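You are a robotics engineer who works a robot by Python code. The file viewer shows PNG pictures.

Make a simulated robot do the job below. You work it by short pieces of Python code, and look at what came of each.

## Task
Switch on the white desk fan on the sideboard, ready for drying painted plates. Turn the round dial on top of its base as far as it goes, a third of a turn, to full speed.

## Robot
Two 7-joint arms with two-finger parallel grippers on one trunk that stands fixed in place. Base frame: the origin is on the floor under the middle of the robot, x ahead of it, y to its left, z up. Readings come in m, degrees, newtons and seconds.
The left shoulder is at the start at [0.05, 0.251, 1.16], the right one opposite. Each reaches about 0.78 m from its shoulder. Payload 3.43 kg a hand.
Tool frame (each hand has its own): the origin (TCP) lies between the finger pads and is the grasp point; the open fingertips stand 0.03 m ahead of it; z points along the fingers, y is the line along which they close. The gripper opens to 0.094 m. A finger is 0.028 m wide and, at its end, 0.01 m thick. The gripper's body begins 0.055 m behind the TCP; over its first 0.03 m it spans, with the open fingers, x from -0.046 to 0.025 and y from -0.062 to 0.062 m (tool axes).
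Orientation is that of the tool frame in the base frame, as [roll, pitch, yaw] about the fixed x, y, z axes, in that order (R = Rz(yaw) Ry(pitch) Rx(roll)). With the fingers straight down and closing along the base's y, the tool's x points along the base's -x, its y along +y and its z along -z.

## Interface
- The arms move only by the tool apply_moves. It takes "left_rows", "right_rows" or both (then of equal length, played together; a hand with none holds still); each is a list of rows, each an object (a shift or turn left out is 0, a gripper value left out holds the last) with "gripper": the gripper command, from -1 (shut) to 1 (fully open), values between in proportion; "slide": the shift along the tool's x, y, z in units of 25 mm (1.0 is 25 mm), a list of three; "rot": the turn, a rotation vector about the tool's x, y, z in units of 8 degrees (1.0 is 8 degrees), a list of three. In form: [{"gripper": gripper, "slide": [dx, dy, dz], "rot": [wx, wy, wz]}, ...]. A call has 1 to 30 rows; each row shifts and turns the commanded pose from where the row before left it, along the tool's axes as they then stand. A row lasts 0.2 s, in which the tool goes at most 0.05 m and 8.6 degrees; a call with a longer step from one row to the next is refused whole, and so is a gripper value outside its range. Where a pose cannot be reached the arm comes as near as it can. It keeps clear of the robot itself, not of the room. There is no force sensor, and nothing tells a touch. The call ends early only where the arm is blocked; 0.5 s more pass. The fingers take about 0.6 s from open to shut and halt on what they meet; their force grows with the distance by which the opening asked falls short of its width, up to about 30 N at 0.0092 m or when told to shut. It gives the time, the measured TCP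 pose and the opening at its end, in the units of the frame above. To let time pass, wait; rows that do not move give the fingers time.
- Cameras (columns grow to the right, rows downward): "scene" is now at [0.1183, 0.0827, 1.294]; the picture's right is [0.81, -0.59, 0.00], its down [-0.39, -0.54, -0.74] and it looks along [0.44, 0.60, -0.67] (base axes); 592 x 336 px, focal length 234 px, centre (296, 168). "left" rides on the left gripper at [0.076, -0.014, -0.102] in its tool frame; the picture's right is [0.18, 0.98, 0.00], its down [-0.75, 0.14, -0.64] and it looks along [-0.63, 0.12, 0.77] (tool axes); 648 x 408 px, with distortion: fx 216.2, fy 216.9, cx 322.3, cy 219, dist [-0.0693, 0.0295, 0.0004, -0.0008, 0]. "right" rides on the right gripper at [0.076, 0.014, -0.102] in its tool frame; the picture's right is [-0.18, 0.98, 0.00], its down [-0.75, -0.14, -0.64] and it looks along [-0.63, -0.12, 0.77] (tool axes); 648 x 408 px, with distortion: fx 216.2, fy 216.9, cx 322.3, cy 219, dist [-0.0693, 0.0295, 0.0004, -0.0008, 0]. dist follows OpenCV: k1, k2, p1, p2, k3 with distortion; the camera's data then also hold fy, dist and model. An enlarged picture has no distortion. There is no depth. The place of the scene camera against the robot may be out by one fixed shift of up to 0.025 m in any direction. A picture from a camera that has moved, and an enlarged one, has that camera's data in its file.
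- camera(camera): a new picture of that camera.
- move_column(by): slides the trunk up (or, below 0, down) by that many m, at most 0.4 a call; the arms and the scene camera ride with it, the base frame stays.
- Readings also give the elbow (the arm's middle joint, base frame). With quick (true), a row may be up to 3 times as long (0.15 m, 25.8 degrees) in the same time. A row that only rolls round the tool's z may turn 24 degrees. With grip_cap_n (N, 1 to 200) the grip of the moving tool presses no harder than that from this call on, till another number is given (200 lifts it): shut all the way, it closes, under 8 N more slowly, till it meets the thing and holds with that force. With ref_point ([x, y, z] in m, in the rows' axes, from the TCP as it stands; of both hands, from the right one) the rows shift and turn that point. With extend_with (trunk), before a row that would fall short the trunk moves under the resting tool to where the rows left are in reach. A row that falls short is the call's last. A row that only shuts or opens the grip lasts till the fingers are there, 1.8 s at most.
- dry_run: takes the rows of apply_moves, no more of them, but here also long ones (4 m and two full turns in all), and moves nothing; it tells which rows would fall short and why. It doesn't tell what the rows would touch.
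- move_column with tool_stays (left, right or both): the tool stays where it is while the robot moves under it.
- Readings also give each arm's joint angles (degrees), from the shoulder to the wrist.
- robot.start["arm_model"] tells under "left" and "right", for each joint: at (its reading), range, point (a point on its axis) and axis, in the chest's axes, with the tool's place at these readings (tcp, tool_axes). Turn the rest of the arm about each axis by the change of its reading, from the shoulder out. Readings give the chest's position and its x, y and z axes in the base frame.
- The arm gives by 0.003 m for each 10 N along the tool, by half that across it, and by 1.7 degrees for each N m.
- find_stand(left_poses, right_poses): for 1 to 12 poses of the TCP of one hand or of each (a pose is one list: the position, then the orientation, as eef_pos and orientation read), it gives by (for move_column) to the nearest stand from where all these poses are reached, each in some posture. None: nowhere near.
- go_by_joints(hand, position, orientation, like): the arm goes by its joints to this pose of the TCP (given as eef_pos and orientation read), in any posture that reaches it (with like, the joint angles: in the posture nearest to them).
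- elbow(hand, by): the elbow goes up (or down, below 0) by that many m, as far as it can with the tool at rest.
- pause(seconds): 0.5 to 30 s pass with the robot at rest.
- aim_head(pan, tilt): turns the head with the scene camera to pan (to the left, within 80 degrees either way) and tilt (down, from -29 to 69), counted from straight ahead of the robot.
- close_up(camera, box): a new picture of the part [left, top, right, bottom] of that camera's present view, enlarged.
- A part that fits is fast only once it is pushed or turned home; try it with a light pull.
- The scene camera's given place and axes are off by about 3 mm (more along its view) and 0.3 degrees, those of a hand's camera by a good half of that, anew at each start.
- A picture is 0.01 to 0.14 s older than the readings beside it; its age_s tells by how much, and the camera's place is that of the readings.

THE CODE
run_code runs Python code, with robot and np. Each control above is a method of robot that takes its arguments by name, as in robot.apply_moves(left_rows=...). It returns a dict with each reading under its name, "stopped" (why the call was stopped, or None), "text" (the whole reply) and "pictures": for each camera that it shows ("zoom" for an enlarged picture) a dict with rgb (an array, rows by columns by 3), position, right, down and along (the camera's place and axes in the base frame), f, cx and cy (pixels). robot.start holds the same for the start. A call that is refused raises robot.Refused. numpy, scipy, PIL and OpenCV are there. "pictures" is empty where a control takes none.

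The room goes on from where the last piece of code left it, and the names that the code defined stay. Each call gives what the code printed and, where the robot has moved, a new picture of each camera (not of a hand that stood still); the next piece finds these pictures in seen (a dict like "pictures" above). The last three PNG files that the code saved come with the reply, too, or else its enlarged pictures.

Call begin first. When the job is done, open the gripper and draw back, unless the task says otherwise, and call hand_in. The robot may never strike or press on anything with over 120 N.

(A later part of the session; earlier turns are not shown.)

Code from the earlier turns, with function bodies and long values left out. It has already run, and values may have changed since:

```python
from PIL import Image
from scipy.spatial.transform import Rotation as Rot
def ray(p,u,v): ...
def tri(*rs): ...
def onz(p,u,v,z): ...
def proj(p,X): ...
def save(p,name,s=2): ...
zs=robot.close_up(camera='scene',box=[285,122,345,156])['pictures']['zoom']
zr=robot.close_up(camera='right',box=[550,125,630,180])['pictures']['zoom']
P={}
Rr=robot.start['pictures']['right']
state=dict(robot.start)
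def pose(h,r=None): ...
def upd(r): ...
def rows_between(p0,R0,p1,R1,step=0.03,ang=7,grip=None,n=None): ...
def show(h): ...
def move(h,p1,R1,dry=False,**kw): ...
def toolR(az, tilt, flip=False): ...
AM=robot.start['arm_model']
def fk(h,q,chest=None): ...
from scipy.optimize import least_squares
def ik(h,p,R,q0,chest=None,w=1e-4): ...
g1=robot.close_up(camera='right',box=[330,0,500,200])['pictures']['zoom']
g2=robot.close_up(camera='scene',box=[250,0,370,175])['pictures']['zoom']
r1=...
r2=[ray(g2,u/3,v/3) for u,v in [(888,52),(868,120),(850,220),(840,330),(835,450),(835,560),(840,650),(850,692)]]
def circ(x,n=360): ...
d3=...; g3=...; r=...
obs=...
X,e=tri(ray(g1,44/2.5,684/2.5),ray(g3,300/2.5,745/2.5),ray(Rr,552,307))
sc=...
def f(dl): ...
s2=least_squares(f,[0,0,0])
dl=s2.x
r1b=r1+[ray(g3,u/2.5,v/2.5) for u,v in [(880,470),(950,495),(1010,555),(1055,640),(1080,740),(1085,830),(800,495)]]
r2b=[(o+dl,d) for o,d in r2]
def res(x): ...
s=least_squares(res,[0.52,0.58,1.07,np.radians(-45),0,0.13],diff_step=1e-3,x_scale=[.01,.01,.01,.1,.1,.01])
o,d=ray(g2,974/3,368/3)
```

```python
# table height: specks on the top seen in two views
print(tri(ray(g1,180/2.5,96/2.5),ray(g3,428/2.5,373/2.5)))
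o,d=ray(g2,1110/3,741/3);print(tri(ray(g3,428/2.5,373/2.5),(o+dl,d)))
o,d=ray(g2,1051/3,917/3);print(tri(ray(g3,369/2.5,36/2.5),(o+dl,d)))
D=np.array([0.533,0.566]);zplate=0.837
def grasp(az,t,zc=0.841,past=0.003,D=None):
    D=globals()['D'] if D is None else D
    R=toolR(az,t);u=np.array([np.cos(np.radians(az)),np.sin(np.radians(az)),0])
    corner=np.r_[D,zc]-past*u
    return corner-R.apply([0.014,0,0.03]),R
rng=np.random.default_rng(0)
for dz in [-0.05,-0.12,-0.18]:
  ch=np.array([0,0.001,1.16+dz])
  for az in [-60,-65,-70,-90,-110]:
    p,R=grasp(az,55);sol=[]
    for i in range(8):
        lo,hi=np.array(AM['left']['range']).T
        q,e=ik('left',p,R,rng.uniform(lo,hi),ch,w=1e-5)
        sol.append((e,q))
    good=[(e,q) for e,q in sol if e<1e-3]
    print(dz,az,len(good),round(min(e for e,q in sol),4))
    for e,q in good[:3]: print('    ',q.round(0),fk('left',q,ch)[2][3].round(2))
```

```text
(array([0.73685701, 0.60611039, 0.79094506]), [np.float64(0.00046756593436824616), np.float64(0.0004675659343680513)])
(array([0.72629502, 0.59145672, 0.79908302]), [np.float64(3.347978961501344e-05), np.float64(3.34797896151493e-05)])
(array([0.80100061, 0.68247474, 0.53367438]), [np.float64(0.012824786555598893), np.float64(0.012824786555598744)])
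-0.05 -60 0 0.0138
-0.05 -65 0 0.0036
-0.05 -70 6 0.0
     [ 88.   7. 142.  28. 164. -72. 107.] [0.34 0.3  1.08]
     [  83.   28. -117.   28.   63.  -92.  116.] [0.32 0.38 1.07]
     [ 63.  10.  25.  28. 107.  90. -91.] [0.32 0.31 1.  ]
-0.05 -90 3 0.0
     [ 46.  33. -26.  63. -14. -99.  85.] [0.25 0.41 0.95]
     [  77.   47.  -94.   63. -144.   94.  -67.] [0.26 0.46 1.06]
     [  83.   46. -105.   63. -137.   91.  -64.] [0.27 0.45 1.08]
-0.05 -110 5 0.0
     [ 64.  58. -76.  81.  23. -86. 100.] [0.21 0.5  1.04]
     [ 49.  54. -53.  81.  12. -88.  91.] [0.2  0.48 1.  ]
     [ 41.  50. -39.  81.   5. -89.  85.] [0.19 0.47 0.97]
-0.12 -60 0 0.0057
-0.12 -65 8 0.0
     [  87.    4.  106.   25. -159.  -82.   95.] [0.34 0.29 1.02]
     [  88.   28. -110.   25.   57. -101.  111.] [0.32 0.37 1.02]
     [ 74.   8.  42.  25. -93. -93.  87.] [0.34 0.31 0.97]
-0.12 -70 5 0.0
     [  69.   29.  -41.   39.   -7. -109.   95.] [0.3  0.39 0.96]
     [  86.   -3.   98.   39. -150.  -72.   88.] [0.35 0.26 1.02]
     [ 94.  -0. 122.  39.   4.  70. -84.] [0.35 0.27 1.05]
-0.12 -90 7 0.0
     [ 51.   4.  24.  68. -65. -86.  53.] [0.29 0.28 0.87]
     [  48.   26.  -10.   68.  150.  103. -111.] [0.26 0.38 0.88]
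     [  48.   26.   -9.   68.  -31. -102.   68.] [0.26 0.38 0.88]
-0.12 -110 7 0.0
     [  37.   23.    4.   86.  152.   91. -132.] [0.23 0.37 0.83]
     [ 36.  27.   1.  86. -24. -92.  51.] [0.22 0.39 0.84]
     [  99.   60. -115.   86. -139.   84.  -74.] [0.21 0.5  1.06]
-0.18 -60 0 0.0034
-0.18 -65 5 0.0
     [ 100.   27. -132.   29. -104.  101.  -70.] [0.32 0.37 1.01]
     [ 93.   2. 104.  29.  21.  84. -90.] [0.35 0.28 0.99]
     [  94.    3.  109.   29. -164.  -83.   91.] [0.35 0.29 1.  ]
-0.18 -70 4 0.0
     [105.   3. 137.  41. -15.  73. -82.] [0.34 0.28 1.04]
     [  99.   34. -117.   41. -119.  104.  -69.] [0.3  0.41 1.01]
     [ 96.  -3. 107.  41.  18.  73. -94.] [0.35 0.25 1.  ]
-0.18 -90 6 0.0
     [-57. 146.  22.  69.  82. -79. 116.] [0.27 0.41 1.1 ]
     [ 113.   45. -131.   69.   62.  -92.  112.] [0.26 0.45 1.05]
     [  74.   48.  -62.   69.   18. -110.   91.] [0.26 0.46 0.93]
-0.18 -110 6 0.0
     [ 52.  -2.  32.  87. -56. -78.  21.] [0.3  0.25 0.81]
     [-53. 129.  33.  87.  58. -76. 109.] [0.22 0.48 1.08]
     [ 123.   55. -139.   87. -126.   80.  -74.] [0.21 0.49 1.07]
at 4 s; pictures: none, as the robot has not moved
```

```python
r=move('right',[0.46,0.10,1.12],toolR(-135,45),dry=True)
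if 'every row' in r['text']:
    move('right',[0.46,0.10,1.12],toolR(-135,45))
    r=move('right',[0.40,-0.16,1.14],toolR(-160,20),dry=True)
    if 'every row' in r['text']: move('right',[0.40,-0.16,1.14],toolR(-160,20))
print(state['chest position'])
```

```text
every row is in reach
right pos [0.4592 0.0987 1.1202] ori [-179.9, 45.5, -134.9] gap 0.0939 q [106.8, 10.0, -89.8, 97.8, -107.6, 59.3, -127.7] elbow [0.3346, -0.2843, 1.2433] stopped None
every row is in reach
right pos [ 0.4019 -0.1596  1.1411] ori [179.8, 19.6, -160.3] gap 0.0939 q [115.7, 45.4, -86.4, 116.9, -79.4, 89.1, -126.5] elbow [0.2503, -0.4491, 1.2574] stopped None
[0.0006, 0.0004, 1.1591]
at 9 s; pictures: scene, right
```

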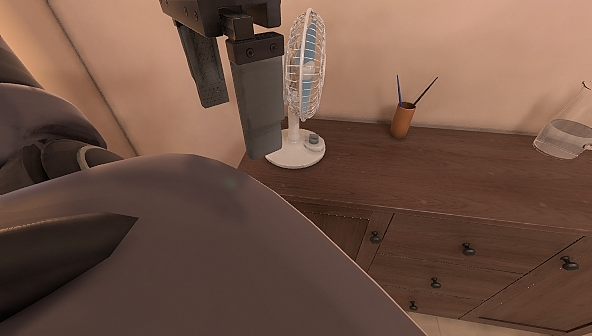

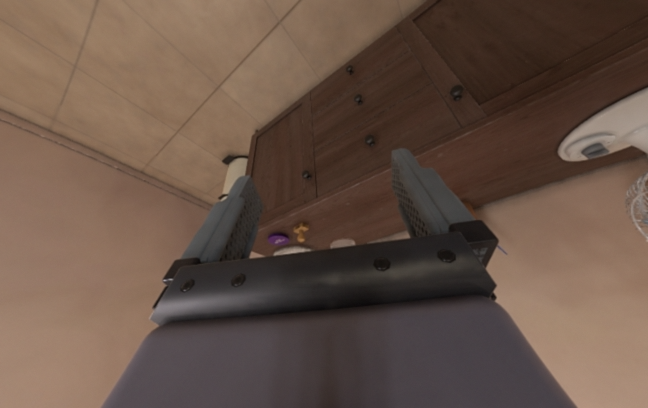

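```python
GC=np.array([0.5145,0.587,1.062]);fdir=np.array([np.cos(np.radians(-44.6)),np.sin(np.radians(-44.6)),0]);lat=np.cross([0,0,1],fdir)
prof=[(0,0.05),(0.04,0.048),(0.08,0.042),(0.105,0.036),(0.118,0.026),(0.127,0.012),(0.134,0.0),(0.127,-0.015),(0.11,-0.035),(0.06,-0.045)]
G=np.array([GC+s_*fdir+r_*(np.cos(a)*lat+np.sin(a)*np.array([0,0,1])) for r_,s_ in prof for a in np.linspace(0,2*np.pi,120)])
def segd(a,b,X):
    t=np.clip((X-a)@(b-a)/((b-a)@(b-a)),0,1);return np.min(np.linalg.norm(X-a-np.outer(t,b-a),axis=1))
def boxd(p,R,lo,hi,X):
    Y=R.inv().apply(X-p);return np.min(np.linalg.norm(np.maximum(0,np.maximum(np.array(lo)-Y,Y-np.array(hi))),axis=1))
def clear(q,ch=None):
    p,R,J,_=fk('left',q,ch)
    return dict(up=segd(J[1],J[3],G)-0.06,fore=segd(J[3],J[5],G)-0.055,wrist=segd(J[5],p-R.apply([0,0,0.12]),G)-0.05,
      body=boxd(p,R,[-0.046,-0.062,-0.085],[0.025,0.062,-0.055],G),body2=boxd(p,R,[-0.062,-0.045,-0.13],[0.035,0.045,-0.085],G),
      fing=boxd(p,R,[-0.014,-0.07,-0.055],[0.014,0.07,0.03],G),camz=(p+R.apply([0.108,0,-0.106]))[2]-0.80)
def fmt(d): return {k:round(float(v),3) for k,v in d.items()}
def simpath(q,way,ch=None,n=6):
    for p1,R1 in way:
        p0,R0,_,_=fk('left',q,ch);rv=(R0.inv()*R1).as_rotvec();m=None
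        for i in range(1,n+1):
            q,e=ik('left',p0+(np.array(p1)-p0)*i/n,R0*Rot.from_rotvec(rv*i/n),q,ch,w=2e-3)
            c=clear(q,ch);m=c if m is None else {k:min(m[k],c[k]) for k in c}
        print(q.round(0),round(e,4),fk('left',q,ch)[2][3].round(2),fmt(m))
    return q
ch=np.array([0,0.001,1.06])
q=simpath(np.array(state['left_joint angles']),[([0.43,0.27,1.07],toolR(-120,45)),([0.52,0.42,0.98],toolR(-95,55)),grasp(-95,55),grasp(-68,55),grasp(-110,55)],ch)
move('left',[0.43,0.27,1.17],toolR(-120,45),dry=True)
```

```text
[-39. 147.  59. 113. -88. 103. -57.] 0.0 [0.22 0.4  1.25] {'up': 0.208, 'fore': 0.21, 'wrist': 0.252, 'body': 0.206, 'body2': 0.224, 'fing': 0.164, 'camz': 0.269}
[ -57.  147.   42.   85. -104.   99.  -55.] 0.0 [0.27 0.4  1.19] {'up': 0.137, 'fore': 0.111, 'wrist': 0.121, 'body': 0.079, 'body2': 0.098, 'fing': 0.047, 'camz': 0.152}
[ -66.  144.   23.   72. -106.   72.  -56.] 0.0 [0.28 0.42 1.14] {'up': 0.107, 'fore': 0.027, 'wrist': 0.029, 'body': 0.006, 'body2': 0.001, 'fing': 0.031, 'camz': 0.042}
[-66. 147.  22.  63. -89.  80. -51.] 0.0444 [0.29 0.41 1.15] {'up': 0.107, 'fore': 0.02, 'wrist': 0.016, 'body': 0.0, 'body2': 0.0, 'fing': 0.03, 'camz': 0.045}
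[ -58.  142.   14.   85. -115.   60.  -54.] 0.0 [0.26 0.43 1.17] {'up': 0.111, 'fore': 0.022, 'wrist': 0.015, 'body': 0.0, 'body2': 0.0, 'fing': 0.031, 'camz': 0.042}
every row is in reach
at 9 s; pictures: scene
```

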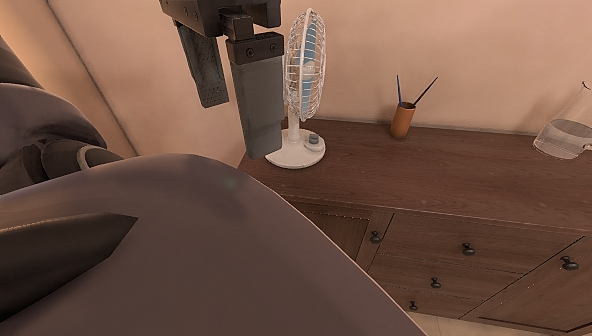

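```python
q0=np.array(state['left_joint angles'])
for tgt in [([0.48,0.22,1.12],toolR(-130,50)),([0.50,0.20,1.15],toolR(-150,55)),([0.45,0.22,1.10],toolR(-160,30))]:
  for like in [[45,15,0,95,-40,-70,50],[45,15,0,95,140,70,-130],[90,45,-90,100,-130,70,-80]]:
    q1,e=ik('left',np.array(tgt[0]),tgt[1],np.array(like,float),w=1e-3)
    m=None;tr=[]
    for a in np.linspace(0,1,11):
        q=q0+(q1-q0)*a;c=clear(q);m=c if m is None else {k:min(m[k],c[k]) for k in c};tr.append(fk('left',q)[0].round(2).tolist())
    print(tgt[0],q1.round(0),round(e,4),fk('left',q1)[2][3].round(2),fmt(m));print('    ',tr[::2])
```

```text
[0.48, 0.22, 1.12] [  45.  -23.  -12.  109.  -64. -115.   21.] 0.0023 [0.26 0.13 0.98] {'up': 0.169, 'fore': 0.108, 'wrist': 0.129, 'body': 0.115, 'body2': 0.119, 'fing': 0.108, 'camz': 0.289}
     [[0.19, 0.29, 1.2], [0.3, 0.22, 1.28], [0.38, 0.3, 1.41], [0.45, 0.42, 1.38], [0.51, 0.41, 1.23], [0.48, 0.22, 1.12]]
[0.48, 0.22, 1.12] [  45.  -23.  -12.  109.  116.  115. -159.] 0.0023 [0.26 0.13 0.98] {'up': 0.169, 'fore': 0.108, 'wrist': 0.126, 'body': 0.11, 'body2': 0.114, 'fing': 0.034, 'camz': 0.277}
     [[0.19, 0.29, 1.2], [0.13, 0.26, 1.24], [0.11, 0.34, 1.29], [0.19, 0.45, 1.26], [0.36, 0.44, 1.16], [0.48, 0.22, 1.12]]
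[0.48, 0.22, 1.12] [ 111.   30.  -98.  109. -115.  115.  -62.] 0.0 [0.3  0.38 1.25] {'up': 0.122, 'fore': 0.126, 'wrist': 0.15, 'body': 0.121, 'body2': 0.12, 'fing': 0.141, 'camz': 0.305}
     [[0.19, 0.29, 1.2], [0.24, 0.35, 1.18], [0.3, 0.36, 1.13], [0.37, 0.31, 1.09], [0.43, 0.26, 1.08], [0.48, 0.22, 1.12]]
[0.5, 0.2, 1.15] [  49.  -17.  -15.  114.  -45. -115.   14.] 0.0 [0.28 0.16 0.99] {'up': 0.162, 'fore': 0.118, 'wrist': 0.15, 'body': 0.146, 'body2': 0.145, 'fing': 0.144, 'camz': 0.315}
     [[0.19, 0.29, 1.2], [0.29, 0.21, 1.28], [0.36, 0.28, 1.41], [0.44, 0.4, 1.39], [0.52, 0.38, 1.26], [0.5, 0.2, 1.15]]
[0.5, 0.2, 1.15] [  49.  -17.  -15.  114.  135.  115. -166.] 0.0 [0.28 0.16 0.99] {'up': 0.162, 'fore': 0.118, 'wrist': 0.135, 'body': 0.11, 'body2': 0.12, 'fing': 0.045, 'camz': 0.298}
     [[0.19, 0.29, 1.2], [0.12, 0.26, 1.24], [0.09, 0.35, 1.31], [0.19, 0.47, 1.28], [0.38, 0.44, 1.18], [0.5, 0.2, 1.15]]
[0.5, 0.2, 1.15] [ 110.   34.  -92.  114. -125.  107.  -80.] 0.0 [0.29 0.4  1.24] {'up': 0.126, 'fore': 0.131, 'wrist': 0.157, 'body': 0.114, 'body2': 0.124, 'fing': 0.116, 'camz': 0.322}
     [[0.19, 0.29, 1.2], [0.24, 0.35, 1.18], [0.31, 0.36, 1.14], [0.39, 0.32, 1.11], [0.45, 0.26, 1.11], [0.5, 0.2, 1.15]]
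[0.45, 0.22, 1.1] [  38.  -23.   -2.  123.  -42. -115.   -4.] 0.054 [0.24 0.13 0.96] {'up': 0.185, 'fore': 0.132, 'wrist': 0.13, 'body': 0.106, 'body2': 0.115, 'fing': 0.085, 'camz': 0.276}
     [[0.19, 0.29, 1.2], [0.28, 0.2, 1.28], [0.34, 0.27, 1.4], [0.41, 0.41, 1.38], [0.49, 0.41, 1.21], [0.47, 0.23, 1.08]]
[0.45, 0.22, 1.1] [  37.  -23.   -6.  122.  138.  115. -172.] 0.0638 [0.23 0.13 0.95] {'up': 0.187, 'fore': 0.129, 'wrist': 0.126, 'body': 0.097, 'body2': 0.111, 'fing': 0.019, 'camz': 0.257}
     [[0.19, 0.29, 1.2], [0.11, 0.26, 1.24], [0.09, 0.35, 1.3], [0.18, 0.48, 1.25], [0.36, 0.45, 1.12], [0.47, 0.21, 1.07]]
[0.45, 0.22, 1.1] [ 105.   47.  -86.  119. -104.   99.  -91.] 0.0 [0.26 0.45 1.22] {'up': 0.14, 'fore': 0.145, 'wrist': 0.167, 'body': 0.125, 'body2': 0.133, 'fing': 0.139, 'camz': 0.338}
     [[0.19, 0.29, 1.2], [0.23, 0.33, 1.18], [0.29, 0.34, 1.14], [0.35, 0.32, 1.11], [0.4, 0.26, 1.1], [0.45, 0.22, 1.1]]
at 9 s; pictures: none, as the robot has not moved
```

```python
for cz in [1.10,1.05,1.0]:
  ch=np.array([0,0.001,cz])
  for t in [58,63]:
    print('chest',cz,'tilt',t)
    q=simpath(np.array([110,34,-92,114,-125,107,-80.]),[([0.55,0.33,cz-0.04],toolR(-110,55)),([0.54,0.45,0.92],toolR(-90,t)),grasp(-90,t),grasp(-66,t),grasp(-90,t),grasp(-105,t)],ch,n=3)
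```

```text
chest 1.1 tilt 58
[ 106.   33. -100.   86. -127.  115.  -70.] 0.0 [0.3  0.4  1.17] {'up': 0.11, 'fore': 0.115, 'wrist': 0.209, 'body': 0.161, 'body2': 0.189, 'fing': 0.107, 'camz': 0.232}
[  90.   38. -107.   72. -133.  107.  -58.] 0.0 [0.3  0.42 1.1 ] {'up': 0.085, 'fore': 0.066, 'wrist': 0.114, 'body': 0.072, 'body2': 0.085, 'fing': 0.059, 'camz': 0.085}
[  85.   45. -110.   64. -136.   92.  -62.] 0.0 [0.27 0.45 1.08] {'up': 0.088, 'fore': 0.022, 'wrist': 0.039, 'body': 0.015, 'body2': 0.008, 'fing': 0.045, 'camz': 0.033}
[  78.   19. -105.    9. -129.   93.  -71.] 0.0021 [0.33 0.33 1.03] {'up': 0.086, 'fore': 0.028, 'wrist': 0.045, 'body': 0.02, 'body2': 0.016, 'fing': 0.049, 'camz': 0.033}
[  85.   45. -109.   64. -137.   92.  -63.] 0.0 [0.27 0.45 1.07] {'up': 0.087, 'fore': 0.022, 'wrist': 0.039, 'body': 0.015, 'body2': 0.008, 'fing': 0.045, 'camz': 0.033}
[  87.   55. -111.   79. -144.   85.  -66.] 0.0 [0.24 0.48 1.08] {'up': 0.101, 'fore': 0.019, 'wrist': 0.027, 'body': 0.005, 'body2': 0.0, 'fing': 0.037, 'camz': 0.033}
chest 1.1 tilt 63
[ 106.   33. -100.   86. -127.  115.  -70.] 0.0 [0.3  0.4  1.17] {'up': 0.11, 'fore': 0.115, 'wrist': 0.209, 'body': 0.161, 'body2': 0.189, 'fing': 0.107, 'camz': 0.232}
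[  90.   37. -109.   71. -135.  109.  -57.] 0.0 [0.3  0.42 1.09] {'up': 0.085, 'fore': 0.071, 'wrist': 0.12, 'body': 0.078, 'body2': 0.093, 'fing': 0.058, 'camz': 0.072}
[  85.   43. -112.   63. -139.   94.  -60.] 0.0 [0.28 0.44 1.07] {'up': 0.086, 'fore': 0.031, 'wrist': 0.051, 'body': 0.023, 'body2': 0.019, 'fing': 0.049, 'camz': 0.019}
[  77.   18. -107.    8. -131.   93.  -70.] 0.006 [0.33 0.32 1.03] {'up': 0.086, 'fore': 0.038, 'wrist': 0.056, 'body': 0.028, 'body2': 0.027, 'fing': 0.053, 'camz': 0.019}
[  84.   44. -112.   63. -140.   94.  -60.] 0.0 [0.28 0.44 1.07] {'up': 0.086, 'fore': 0.031, 'wrist': 0.051, 'body': 0.023, 'body2': 0.019, 'fing': 0.05, 'camz': 0.019}
[  87.   53. -115.   79. -148.   87.  -62.] 0.0 [0.24 0.48 1.08] {'up': 0.097, 'fore': 0.028, 'wrist': 0.038, 'body': 0.012, 'body2': 0.009, 'fing': 0.044, 'camz': 0.019}
chest 1.05 tilt 58
[ 106.   33. -100.   86. -127.  115.  -70.] 0.0 [0.3  0.4  1.12] {'up': 0.097, 'fore': 0.101, 'wrist': 0.205, 'body': 0.155, 'body2': 0.179, 'fing': 0.112, 'camz': 0.182}
[  96.   40. -106.   74. -132.  111.  -62.] 0.0 [0.29 0.43 1.07] {'up': 0.085, 'fore': 0.064, 'wrist': 0.114, 'body': 0.072, 'body2': 0.085, 'fing': 0.061, 'camz': 0.085}
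[  91.   48. -109.   68. -136.   96.  -66.] 0.0 [0.26 0.46 1.05] {'up': 0.089, 'fore': 0.022, 'wrist': 0.039, 'body': 0.015, 'body2': 0.008, 'fing': 0.045, 'camz': 0.033}
[  85.   27. -106.   25. -129.  101.  -69.] 0.0001 [0.32 0.37 1.02] {'up': 0.085, 'fore': 0.026, 'wrist': 0.045, 'body': 0.02, 'body2': 0.016, 'fing': 0.049, 'camz': 0.033}
[  91.   48. -108.   68. -136.   97.  -66.] 0.0 [0.26 0.46 1.05] {'up': 0.085, 'fore': 0.022, 'wrist': 0.039, 'body': 0.015, 'body2': 0.008, 'fing': 0.045, 'camz': 0.033}
[  93.   57. -110.   82. -143.   89.  -70.] 0.0 [0.23 0.49 1.05] {'up': 0.107, 'fore': 0.02, 'wrist': 0.027, 'body': 0.005, 'body2': 0.0, 'fing': 0.037, 'camz': 0.033}
chest 1.05 tilt 63
[ 106.   33. -100.   86. -127.  115.  -70.] 0.0 [0.3  0.4  1.12] {'up': 0.097, 'fore': 0.101, 'wrist': 0.205, 'body': 0.155, 'body2': 0.179, 'fing': 0.112, 'camz': 0.182}
[  96.   38. -108.   74. -135.  112.  -61.] 0.0 [0.3  0.42 1.07] {'up': 0.084, 'fore': 0.069, 'wrist': 0.12, 'body': 0.078, 'body2': 0.093, 'fing': 0.059, 'camz': 0.072}
[  91.   46. -112.   68. -139.   98.  -64.] 0.0 [0.27 0.45 1.05] {'up': 0.086, 'fore': 0.03, 'wrist': 0.051, 'body': 0.023, 'body2': 0.019, 'fing': 0.049, 'camz': 0.019}
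[  83.   23. -108.   18. -132.  100.  -70.] 0.0001 [0.33 0.35 1.01] {'up': 0.086, 'fore': 0.035, 'wrist': 0.056, 'body': 0.028, 'body2': 0.027, 'fing': 0.053, 'camz': 0.019}
[  90.   46. -111.   68. -139.   98.  -64.] 0.0 [0.27 0.45 1.04] {'up': 0.086, 'fore': 0.031, 'wrist': 0.051, 'body': 0.023, 'body2': 0.019, 'fing': 0.05, 'camz': 0.019}
[  93.   56. -113.   83. -146.   90.  -67.] 0.0 [0.23 0.49 1.05] {'up': 0.103, 'fore': 0.029, 'wrist': 0.038, 'body': 0.012, 'body2': 0.009, 'fing': 0.044, 'camz': 0.019}
chest 1.0 tilt 58
[ 106.   33. -100.   86. -127.  115.  -70.] 0.0 [0.3  0.4  1.07] {'up': 0.092, 'fore': 0.096, 'wrist': 0.206, 'body': 0.156, 'body2': 0.176, 'fing': 0.126, 'camz': 0.132}
[ 102.   40. -106.   74. -130.  114.  -67.] 0.0 [0.29 0.43 1.04] {'up': 0.088, 'fore': 0.067, 'wrist': 0.114, 'body': 0.072, 'body2': 0.085, 'fing': 0.061, 'camz': 0.085}
[  98.   49. -109.   70. -135.  100.  -70.] 0.0 [0.26 0.46 1.02] {'up': 0.093, 'fore': 0.024, 'wrist': 0.039, 'body': 0.015, 'body2': 0.008, 'fing': 0.045, 'camz': 0.033}
[  91.   30. -107.   30. -129.  106.  -71.] 0.0 [0.32 0.38 1.  ] {'up': 0.088, 'fore': 0.027, 'wrist': 0.045, 'body': 0.02, 'body2': 0.016, 'fing': 0.049, 'camz': 0.033}
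[  97.   49. -109.   70. -135.  100.  -70.] 0.0 [0.26 0.46 1.02] {'up': 0.088, 'fore': 0.024, 'wrist': 0.039, 'body': 0.015, 'body2': 0.008, 'fing': 0.045, 'camz': 0.033}
[ 100.   58. -110.   84. -140.   92.  -76.] 0.0 [0.22 0.5  1.02] {'up': 0.114, 'fore': 0.023, 'wrist': 0.027, 'body': 0.005, 'body2': 0.0, 'fing': 0.037, 'camz': 0.033}
chest 1.0 tilt 63
[ 106.   33. -100.   86. -127.  115.  -70.] 0.0 [0.3  0.4  1.07] {'up': 0.092, 'fore': 0.096, 'wrist': 0.206, 'body': 0.156, 'body2': 0.176, 'fing': 0.126, 'camz': 0.132}
[ 102.   38. -110.   74. -132.  115.  -65.] 0.0 [0.29 0.42 1.05] {'up': 0.088, 'fore': 0.071, 'wrist': 0.12, 'body': 0.078, 'body2': 0.093, 'fing': 0.059, 'camz': 0.072}
[  98.   47. -114.   70. -137.  101.  -67.] 0.0 [0.26 0.46 1.02] {'up': 0.091, 'fore': 0.033, 'wrist': 0.051, 'body': 0.023, 'body2': 0.019, 'fing': 0.049, 'camz': 0.019}
[  90.   27. -110.   27. -130.  105.  -71.] 0.0001 [0.32 0.37 0.99] {'up': 0.088, 'fore': 0.036, 'wrist': 0.056, 'body': 0.028, 'body2': 0.027, 'fing': 0.053, 'camz': 0.019}
[  98.   48. -113.   70. -137.  101.  -68.] 0.0 [0.26 0.46 1.02] {'up': 0.088, 'fore': 0.033, 'wrist': 0.051, 'body': 0.023, 'body2': 0.019, 'fing': 0.05, 'camz': 0.019}
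[ 101.   57. -115.   86. -144.   93.  -71.] 0.0 [0.23 0.49 1.03] {'up': 0.109, 'fore': 0.032, 'wrist': 0.038, 'body': 0.012, 'body2': 0.009, 'fing': 0.044, 'camz': 0.019}
at 9 s; pictures: none, as the robot has not moved
```

```python
R=toolR(-150,50)
q1,e=ik('left',np.array([0.50,0.20,1.15]),R,np.array([110,34,-92,114,-125,104,-80.]),w=1e-3);print(q1,e)
r=upd(robot.go_by_joints(hand='left',position=[0.50,0.20,1.15],orientation=R.as_euler('xyz',degrees=True).tolist(),like=q1.round(1).tolist()))
print(r['text'])
```

```text
[ 109.99854377   34.37723373  -90.85457312  111.12207848 -120.23312784
  105.58872655  -81.62265803] 7.530255465614139e-07
time_s: 12.6
left_eef_pos: [0.5007, 0.1994, 1.1501]
left_orientation: [-179.9, 50.1, -150.0]
left_finger_gap: 0.094
left_joint angles: [109.2, 34.4, -90.1, 111.0, -120.9, 106.0, -82.0]
left_elbow: [0.2928, 0.4054, 1.246]
right_eef_pos: [0.4019, -0.1597, 1.141]
right_orientation: [179.8, 19.4, -160.3]
right_finger_gap: 0.0939
right_joint angles: [116.1, 45.3, -86.9, 116.8, -79.1, 89.0, -126.6]
right_elbow: [0.2497, -0.4485, 1.2559]
trunk travel left (down, up): [-0.375, 0.057]
chest position: [-0.0004, -0.0003, 1.1581]
chest axes: [[1.0, 0.0, 0.0], [0.0, 1.0, 0.0], [0.0, 0.0, 1.0]]
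head pan, tilt: [54.0, 42.1]
at 13 s; pictures: scene, left
```

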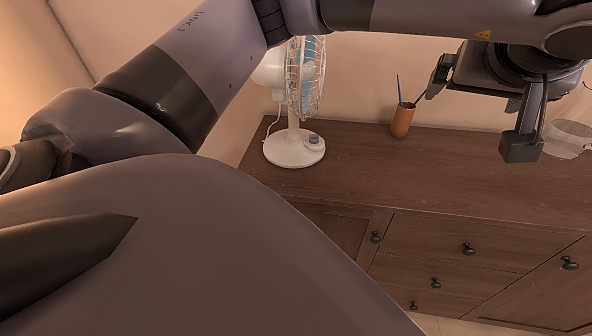

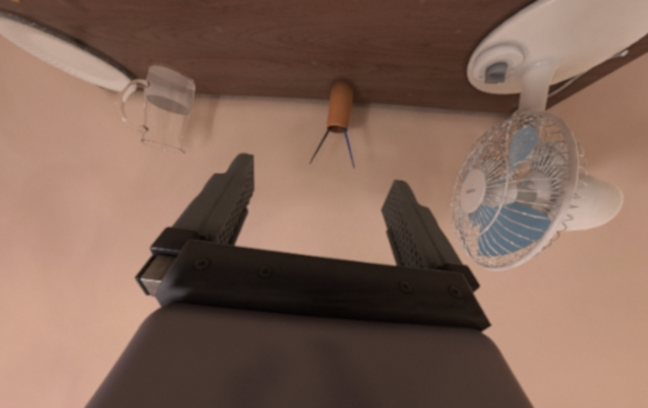

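```python
r=upd(robot.move_column(by=-0.11));print(r['stopped'],r['chest position']);show('left')
r=move('left',[0.56,0.39,0.97],toolR(-100,58),dry=True)
if 'every row' in r['text']:
    move('left',[0.56,0.39,0.97],toolR(-100,58),step=0.02,ang=5)
    print(fmt(clear(np.array(state['left_joint angles']))))
```

```text
None [-0.0003, 0.0002, 1.0512]
left pos [0.4989 0.1987 1.0413] ori [-179.9, 50.1, -150.0] gap 0.094 q [109.7, 34.5, -91.1, 111.3, -120.6, 105.4, -81.5] elbow [0.2909, 0.4051, 1.1374] stopped None
every row is in reach
left pos [0.5607 0.3923 0.9702] ori [179.6, 58.0, -100.4] gap 0.094 q [109.4, 32.0, -118.5, 76.8, -120.2, 106.0, -63.3] elbow [0.2984, 0.3967, 1.1314] stopped None
{'up': 0.103, 'fore': 0.1, 'wrist': 0.161, 'body': 0.112, 'body2': 0.134, 'fing': 0.076, 'camz': 0.134}
at 17 s; pictures: scene, right, left
```

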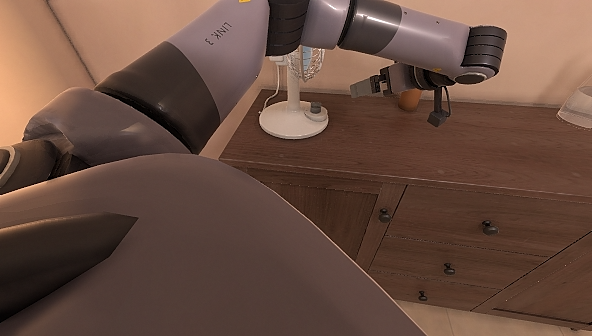

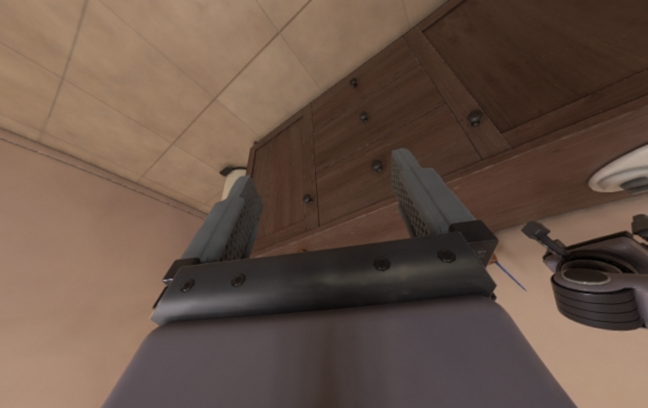

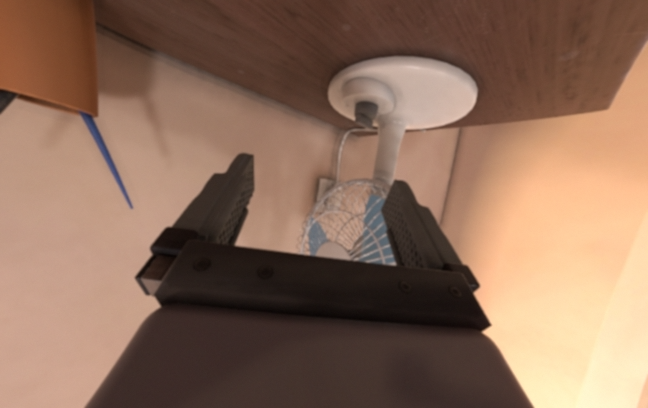

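```python
from PIL import ImageDraw
def sh(p):
    p=dict(p);p['position']=np.array(p['position'])+dl;return p
h1=sh(robot.close_up(camera='scene',box=[340,40,500,135])['pictures']['zoom'])
p,R=pose('left');sc_=3
im=Image.fromarray(h1['rgb']).resize((592*sc_,336*sc_),Image.BICUBIC);dr=ImageDraw.Draw(im)
for x in np.arange(-0.08,0.121,0.02):
    for z in np.arange(-0.22,0.041,0.02):
        u,v=proj(h1,p+R.apply([x,0,z]))*sc_;c='red' if abs(x)<1e-6 or abs(z)<1e-6 else 'yellow'
        dr.ellipse([u-2,v-2,u+2,v+2],fill=c)
for X in [[0.076,-0.014,-0.102],[0.014,0.047,0.03],[-0.014,0.047,0.03],[0.014,-0.047,0.03],[-0.014,-0.047,0.03]]:
    u,v=proj(h1,p+R.apply(X))*sc_;dr.ellipse([u-3,v-3,u+3,v+3],fill='cyan')
im.save('h1.png')
L4=robot.camera(camera='left')['pictures']['left'];uv=proj(L4,[*D,0.85])
d4=robot.close_up(camera='left',box=[int(uv[0]-54),max(0,int(uv[1]-38)),int(uv[0]+54),int(uv[1]+30)])['pictures']['zoom'];save(d4,'d4.png')
for k in P: print(k,(proj(d4,P[k])*2).round(0))
```

```text
zero [799. 442.]
white_out [686. 631.]
white_in [639. 606.]
tail [522. 537.]
two [445. 354.]
brush [-2120.  1522.]
at 17 s; pictures: h1.png, d4.png
```

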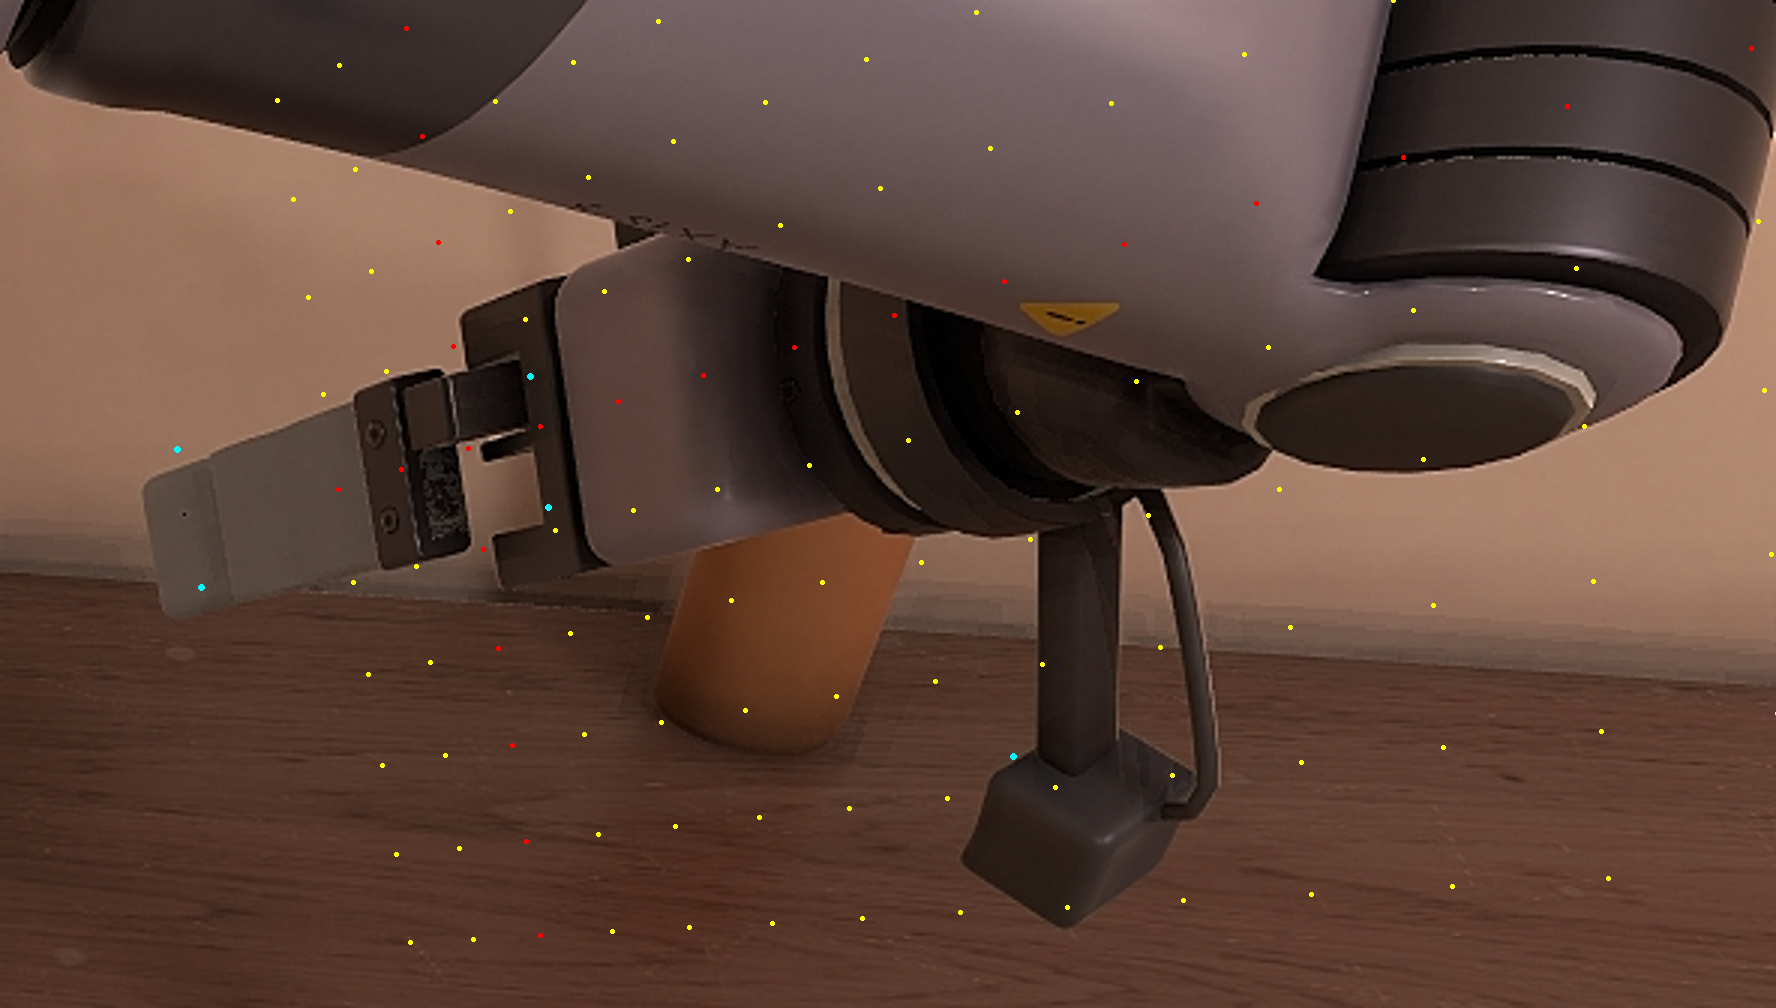

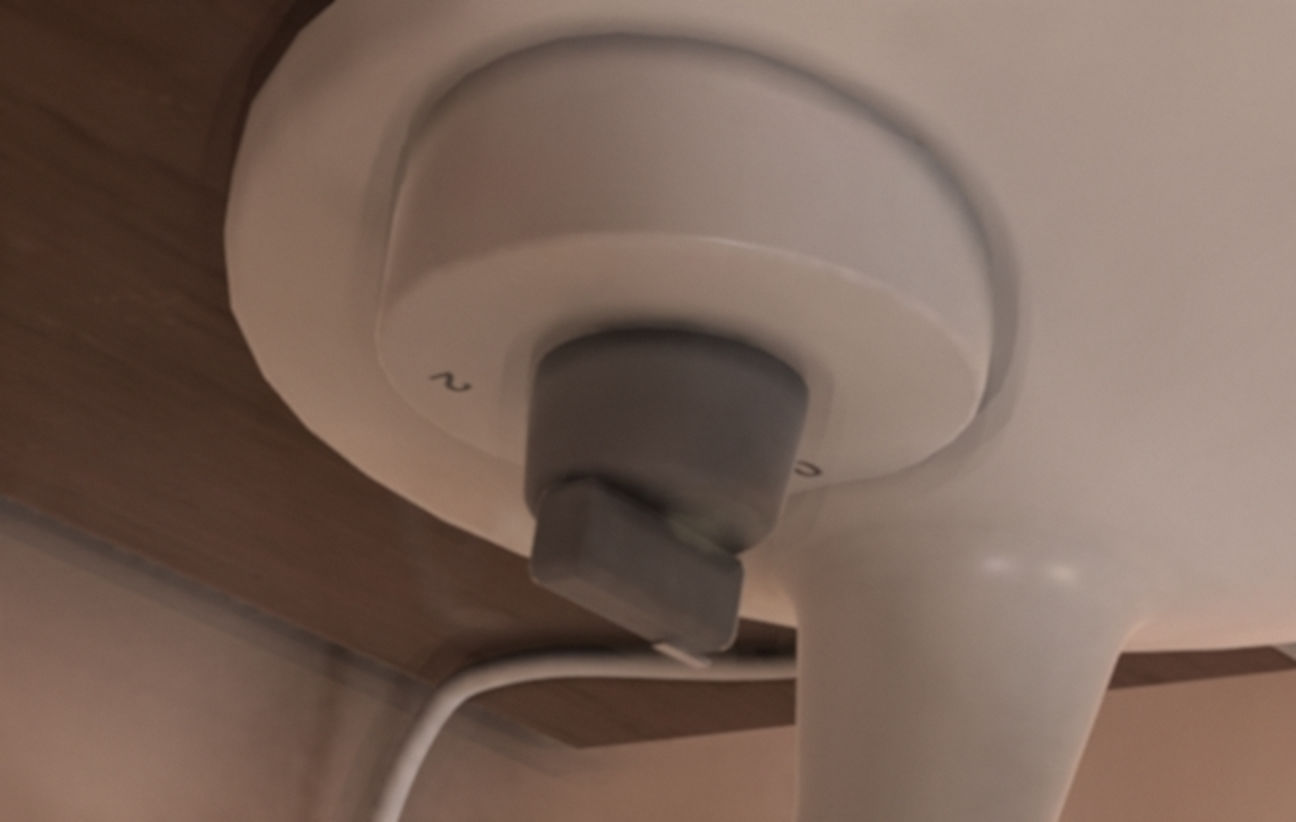

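```python
T=64
def back(az,t,d,up=0,**k):
    p,R=grasp(az,t,**k);return p-R.apply([0,0,d])+[0,0,up],R
q=simpath(np.array(state['left_joint angles']),[back(-95,T,0.07),back(-72,T,0.04),grasp(-70,T),grasp(-110,T),back(-110,T,0.04)],n=3)
r=move('left',*back(-95,T,0.07),dry=True)
if 'every row' in r['text']:
    move('left',*back(-95,T,0.07),step=0.015,ang=4,grip=0.2)
def look(name,w=54,z=0.85):
    Lp=robot.camera(camera='left')['pictures']['left'];uv=proj(Lp,[*D,z]);h=w*408/648
    d=robot.close_up(camera='left',box=[int(uv[0]-w),max(0,int(uv[1]-h)),int(uv[0]+w),int(uv[1]+h)])['pictures']['zoom'];save(d,name+'.png');return d
d5=look('d5',60)
for k in P: print(k,(proj(d5,P[k])*2).round(0))
```

```text
[ 104.   43. -126.   81. -129.  101.  -56.] 0.0 [0.28 0.44 1.09] {'up': 0.094, 'fore': 0.058, 'wrist': 0.088, 'body': 0.049, 'body2': 0.059, 'fing': 0.049, 'camz': 0.047}
[  91.   26. -122.   38. -120.  103.  -63.] 0.0 [0.32 0.37 1.05] {'up': 0.085, 'fore': 0.057, 'wrist': 0.088, 'body': 0.05, 'body2': 0.06, 'fing': 0.052, 'camz': 0.034}
[  89.   28. -123.   33. -120.   99.  -64.] 0.0 [0.32 0.37 1.03] {'up': 0.095, 'fore': 0.057, 'wrist': 0.066, 'body': 0.036, 'body2': 0.039, 'fing': 0.057, 'camz': 0.016}
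[ 104.   55. -130.   87. -143.   83.  -62.] 0.0 [0.23 0.49 1.08] {'up': 0.085, 'fore': 0.03, 'wrist': 0.035, 'body': 0.012, 'body2': 0.006, 'fing': 0.043, 'camz': 0.016}
[ 107.   55. -129.   94. -142.   90.  -61.] 0.0 [0.23 0.49 1.09] {'up': 0.127, 'fore': 0.038, 'wrist': 0.041, 'body': 0.013, 'body2': 0.01, 'fing': 0.043, 'camz': 0.022}
every row is in reach
left pos [0.526  0.4853 0.8969] ori [-179.6, 63.8, -94.6] gap 0.056 q [103.9, 42.5, -126.1, 81.4, -129.2, 101.1, -55.6] elbow [0.274, 0.4393, 1.0934] stopped None
zero [879. 338.]
white_out [724. 596.]
white_in [657. 579.]
tail [481. 520.]
two [394. 228.]
brush [-3507.  2047.]
at 19 s; pictures: scene, left, d5.png
```

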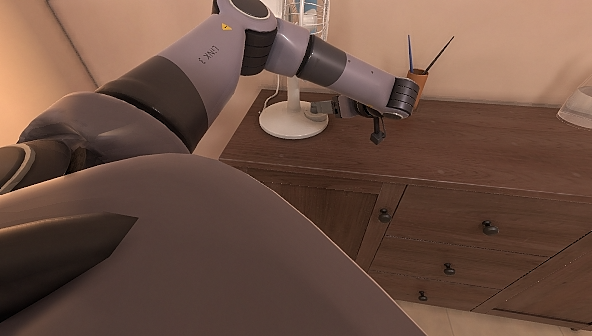

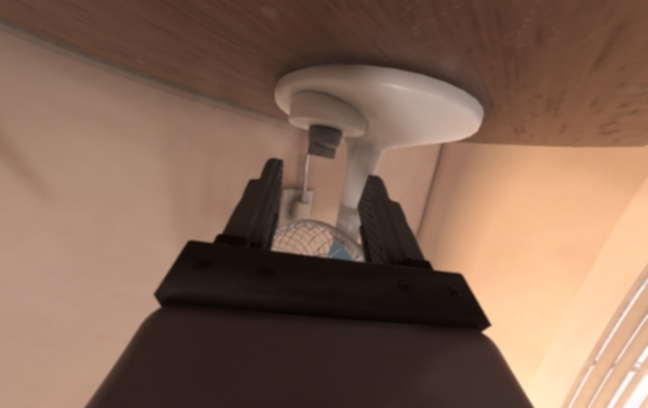

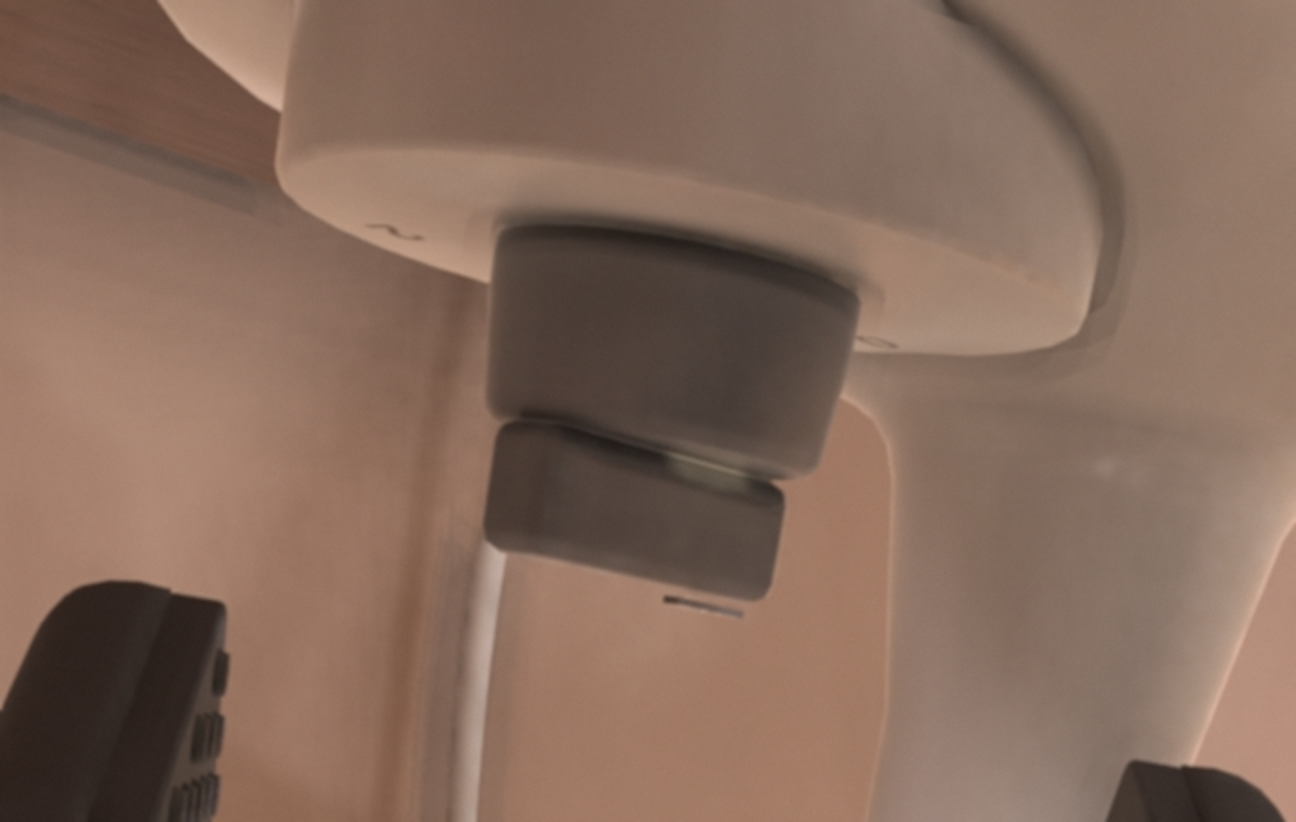

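```python
r=move('left',*back(-70,T,0.05),dry=True)
if 'every row' in r['text']:
    move('left',*back(-70,T,0.05),step=0.015,ang=4)
d6=look('d6',70)
for k in P: print(k,(proj(d6,P[k])*2).round(0))
print(state['chest position'])
for az in [-70,-67,-64]:
    print(az);move('left',*grasp(az,T),dry=True)
```

```text
every row is in reach
left pos [0.5538 0.5063 0.8866] ori [179.6, 64.1, -70.2] gap 0.056 q [89.7, 22.0, -122.2, 29.7, -119.1, 103.5, -65.1] elbow [0.3327, 0.3487, 1.0391] stopped None
zero [766. 333.]
white_out [662. 573.]
white_in [629. 564.]
tail [534. 528.]
two [392. 226.]
brush [-10241.   5878.]
[0.0002, -0.0005, 1.0494]
-70
every row is in reach
-67
every row is in reach
-64
left hand would fall short: row 2 (row 2: joint 4 at its end (1 is at the shoulder); short by 0.013 m and 2.0 degrees; the last pose is in reach with the trunk moved by -0.05 m; with extend_with the robot looks for a place from which the rows are in reach)
at 21 s; pictures: scene, left, d6.png
```

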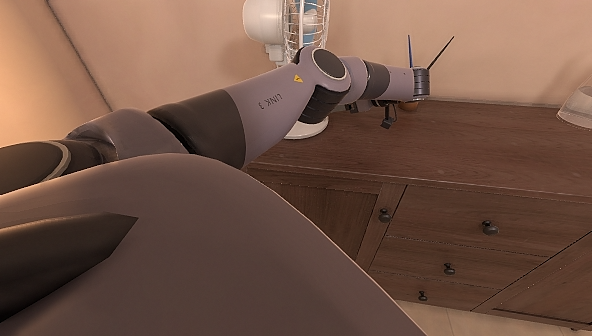

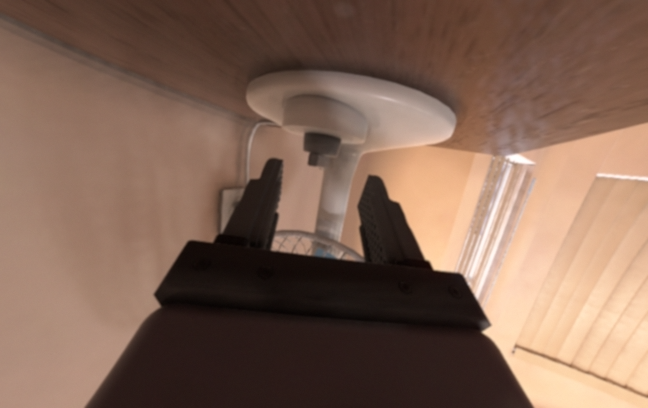

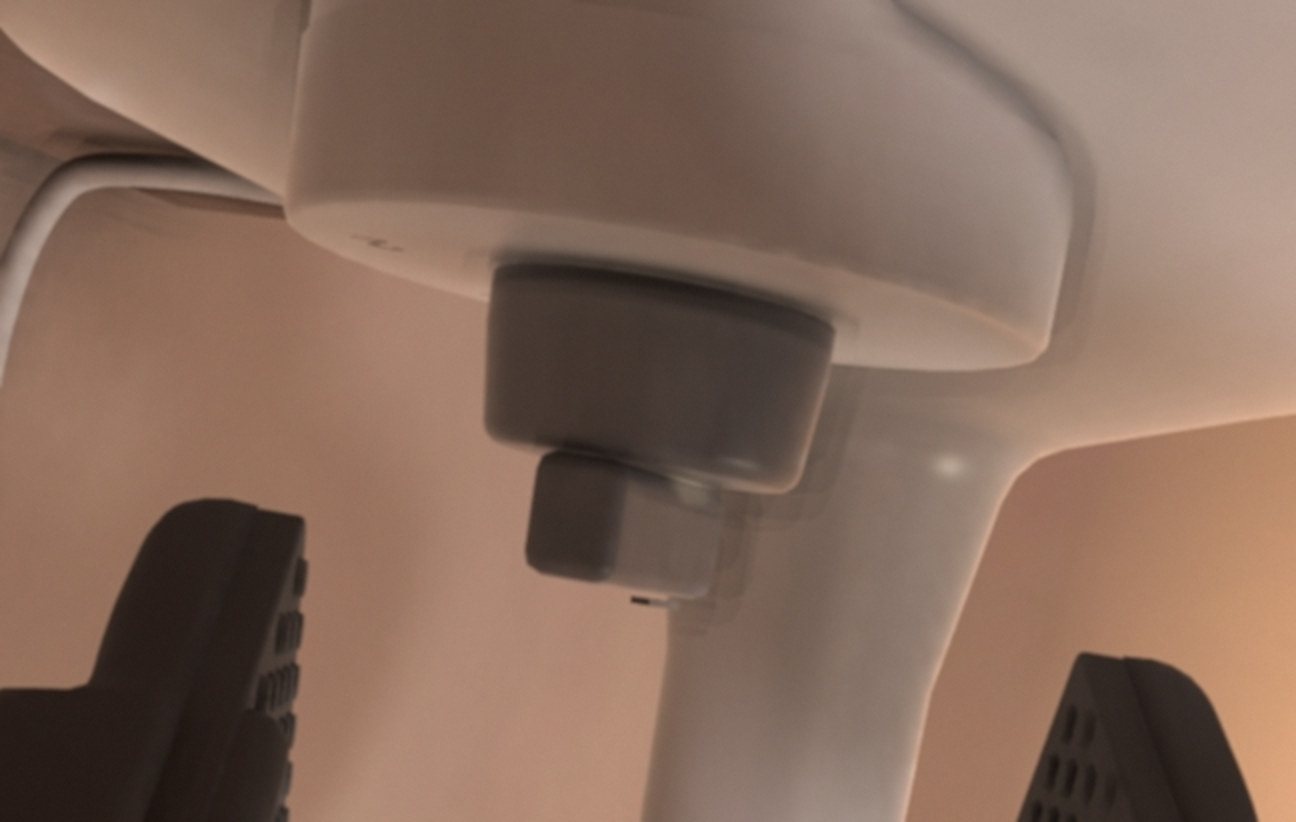

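```python
edges=[(d3,543,385),(d3,762,330),(d4,528,440),(d4,793,470),(d5,490,330),(d5,843,385),(d6,487,360),(d6,818,420),(zr,520,596),(zr,775,400)]
def fitcyl(ed):
    def f(x):
        out=[]
        for p_,u,v in ed:
            o,d=ray(p_,u/2,v/2);n=np.array([-d[1],d[0]]);n/=np.linalg.norm(n);out.append(abs((x[:2]-o[:2])@n)-x[2])
        return out
    s=least_squares(f,[*D,0.014]);return s.x.round(4),s.fun.round(4)
print(fitcyl(edges));print(fitcyl(edges[2:8]))
ob={'two':[(d4,450,383),(d5,395,233),(d6,378,243)],'wi':[(d4,657,647),(d5,668,599),(d6,637,600)],'wo':[(d4,707,664),(d5,742,614),(d6,676,604)]}
for k,o in ob.items(): print(k,tri(*[ray(a,u/2,v/2) for a,u,v in o]))
print('two all',tri(*([ray(a,u/2,v/2) for a,u,v in ob['two']]+[ray(*a) for a in obs['two']])))
print('wi all',tri(*([ray(a,u/2,v/2) for a,u,v in ob['wi']]+[ray(*a) for a in obs['white_in']])))
print('wo all',tri(*([ray(a,u/2,v/2) for a,u,v in ob['wo']]+[ray(*a) for a in obs['white_out']])))
def zat(p_,u,v,C):
    o,d=ray(p_,u/2,v/2);t=(np.array(C)-o[:2])@d[:2]/(d[:2]@d[:2]);return (o+t*d)[2]
for p_,l in [(d5,[(497,240),(488,408),(858,305),(815,468)]),(d6,[(493,275),(487,430),(833,330),(800,485)])]:
    print([round(zat(p_,u,v,D),4) for u,v in l])
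p,R=pose('left')
for y in(-0.028,0.028): print(proj(d6,p+R.apply([0.014,y,0.03]))*2)
```

```text
(array([0.5325, 0.5657, 0.0153]), array([ 0.    , -0.0005, -0.0011,  0.0012,  0.    , -0.    ,  0.0009,
       -0.0005,  0.0003, -0.0002]))
(array([0.532 , 0.5683, 0.0155]), array([-0.0009,  0.0007,  0.0006, -0.0007,  0.0003, -0.    ]))
two (array([0.55769845, 0.57640096, 0.83787868]), [np.float64(0.0009418281837502652), np.float64(0.001263053473814267), np.float64(0.00043493260590243236)])
wi (array([0.52803494, 0.57429483, 0.86517596]), [np.float64(0.001084310630178539), np.float64(0.0016270775017175718), np.float64(0.0005947126381121433)])
wo (array([0.52116715, 0.57951486, 0.8649733 ]), [np.float64(0.000856052474321347), np.float64(0.0013768511073161524), np.float64(0.0005926419785579182)])
two all (array([0.55786445, 0.5715711 , 0.83835368]), [np.float64(0.002121713281122869), np.float64(0.0006673418505090434), np.float64(0.0012653255426958827), np.float64(0.0009388638902475812), np.float64(0.0009836400495317195)])
wi all (array([0.52909967, 0.56871208, 0.86490279]), [np.float64(0.0030163820667373467), np.float64(0.0007810717775205639), np.float64(0.0012900065497598947), np.float64(0.0007732535319684848), np.float64(0.0022915853240800758), np.float64(0.0004384220849050489)])
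wo all (array([0.52248892, 0.57431478, 0.86493958]), [np.float64(0.0025751702570800112), np.float64(0.0009425759557900569), np.float64(0.0010051865591144465), np.float64(9.563817512373617e-05), np.float64(0.002023648685511256), np.float64(0.0005067432390888052)])
[np.float64(0.8379), np.float64(0.8513), np.float64(0.8377), np.float64(0.8513)]
[np.float64(0.8394), np.float64(0.8528), np.float64(0.839), np.float64(0.8528)]
[299.18552067 480.80369916]
[1049.36154198  611.74548174]
at 21 s; pictures: none, as the robot has not moved
```

```python
D=np.array([0.5325,0.566]);GK=dict(zc=0.8415,past=0.005)
def settle(p,R,n=2,tol=0.0007):
    for i in range(n):
        p0,R0=pose('left')
        if np.linalg.norm(p-p0)<tol and np.degrees((R0.inv()*R).magnitude())<0.5: break
        move('left',p,R,n=1)
move('left',*back(-68,T,0.02,up=0.002,**GK),step=0.01,ang=3)
move('left',*grasp(-68,T,**GK),step=0.006,ang=3)
print(grasp(-68,T,**GK)[0])
d7=look('d7',75)
```

```text
left pos [0.5457 0.5356 0.8785] ori [179.8, 64.0, -68.4] gap 0.056 q [88.2, 23.6, -122.5, 26.4, -119.2, 101.0, -66.5] elbow [0.3299, 0.3557, 1.0287] stopped None
left pos [0.5393 0.5512 0.8669] ori [179.8, 64.1, -67.8] gap 0.056 q [86.8, 24.8, -122.5, 25.6, -119.2, 99.3, -66.4] elbow [0.3275, 0.3628, 1.0269] stopped None
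[0.53842876 0.55132581 0.86723425]
at 23 s; pictures: scene, left, d7.png
```

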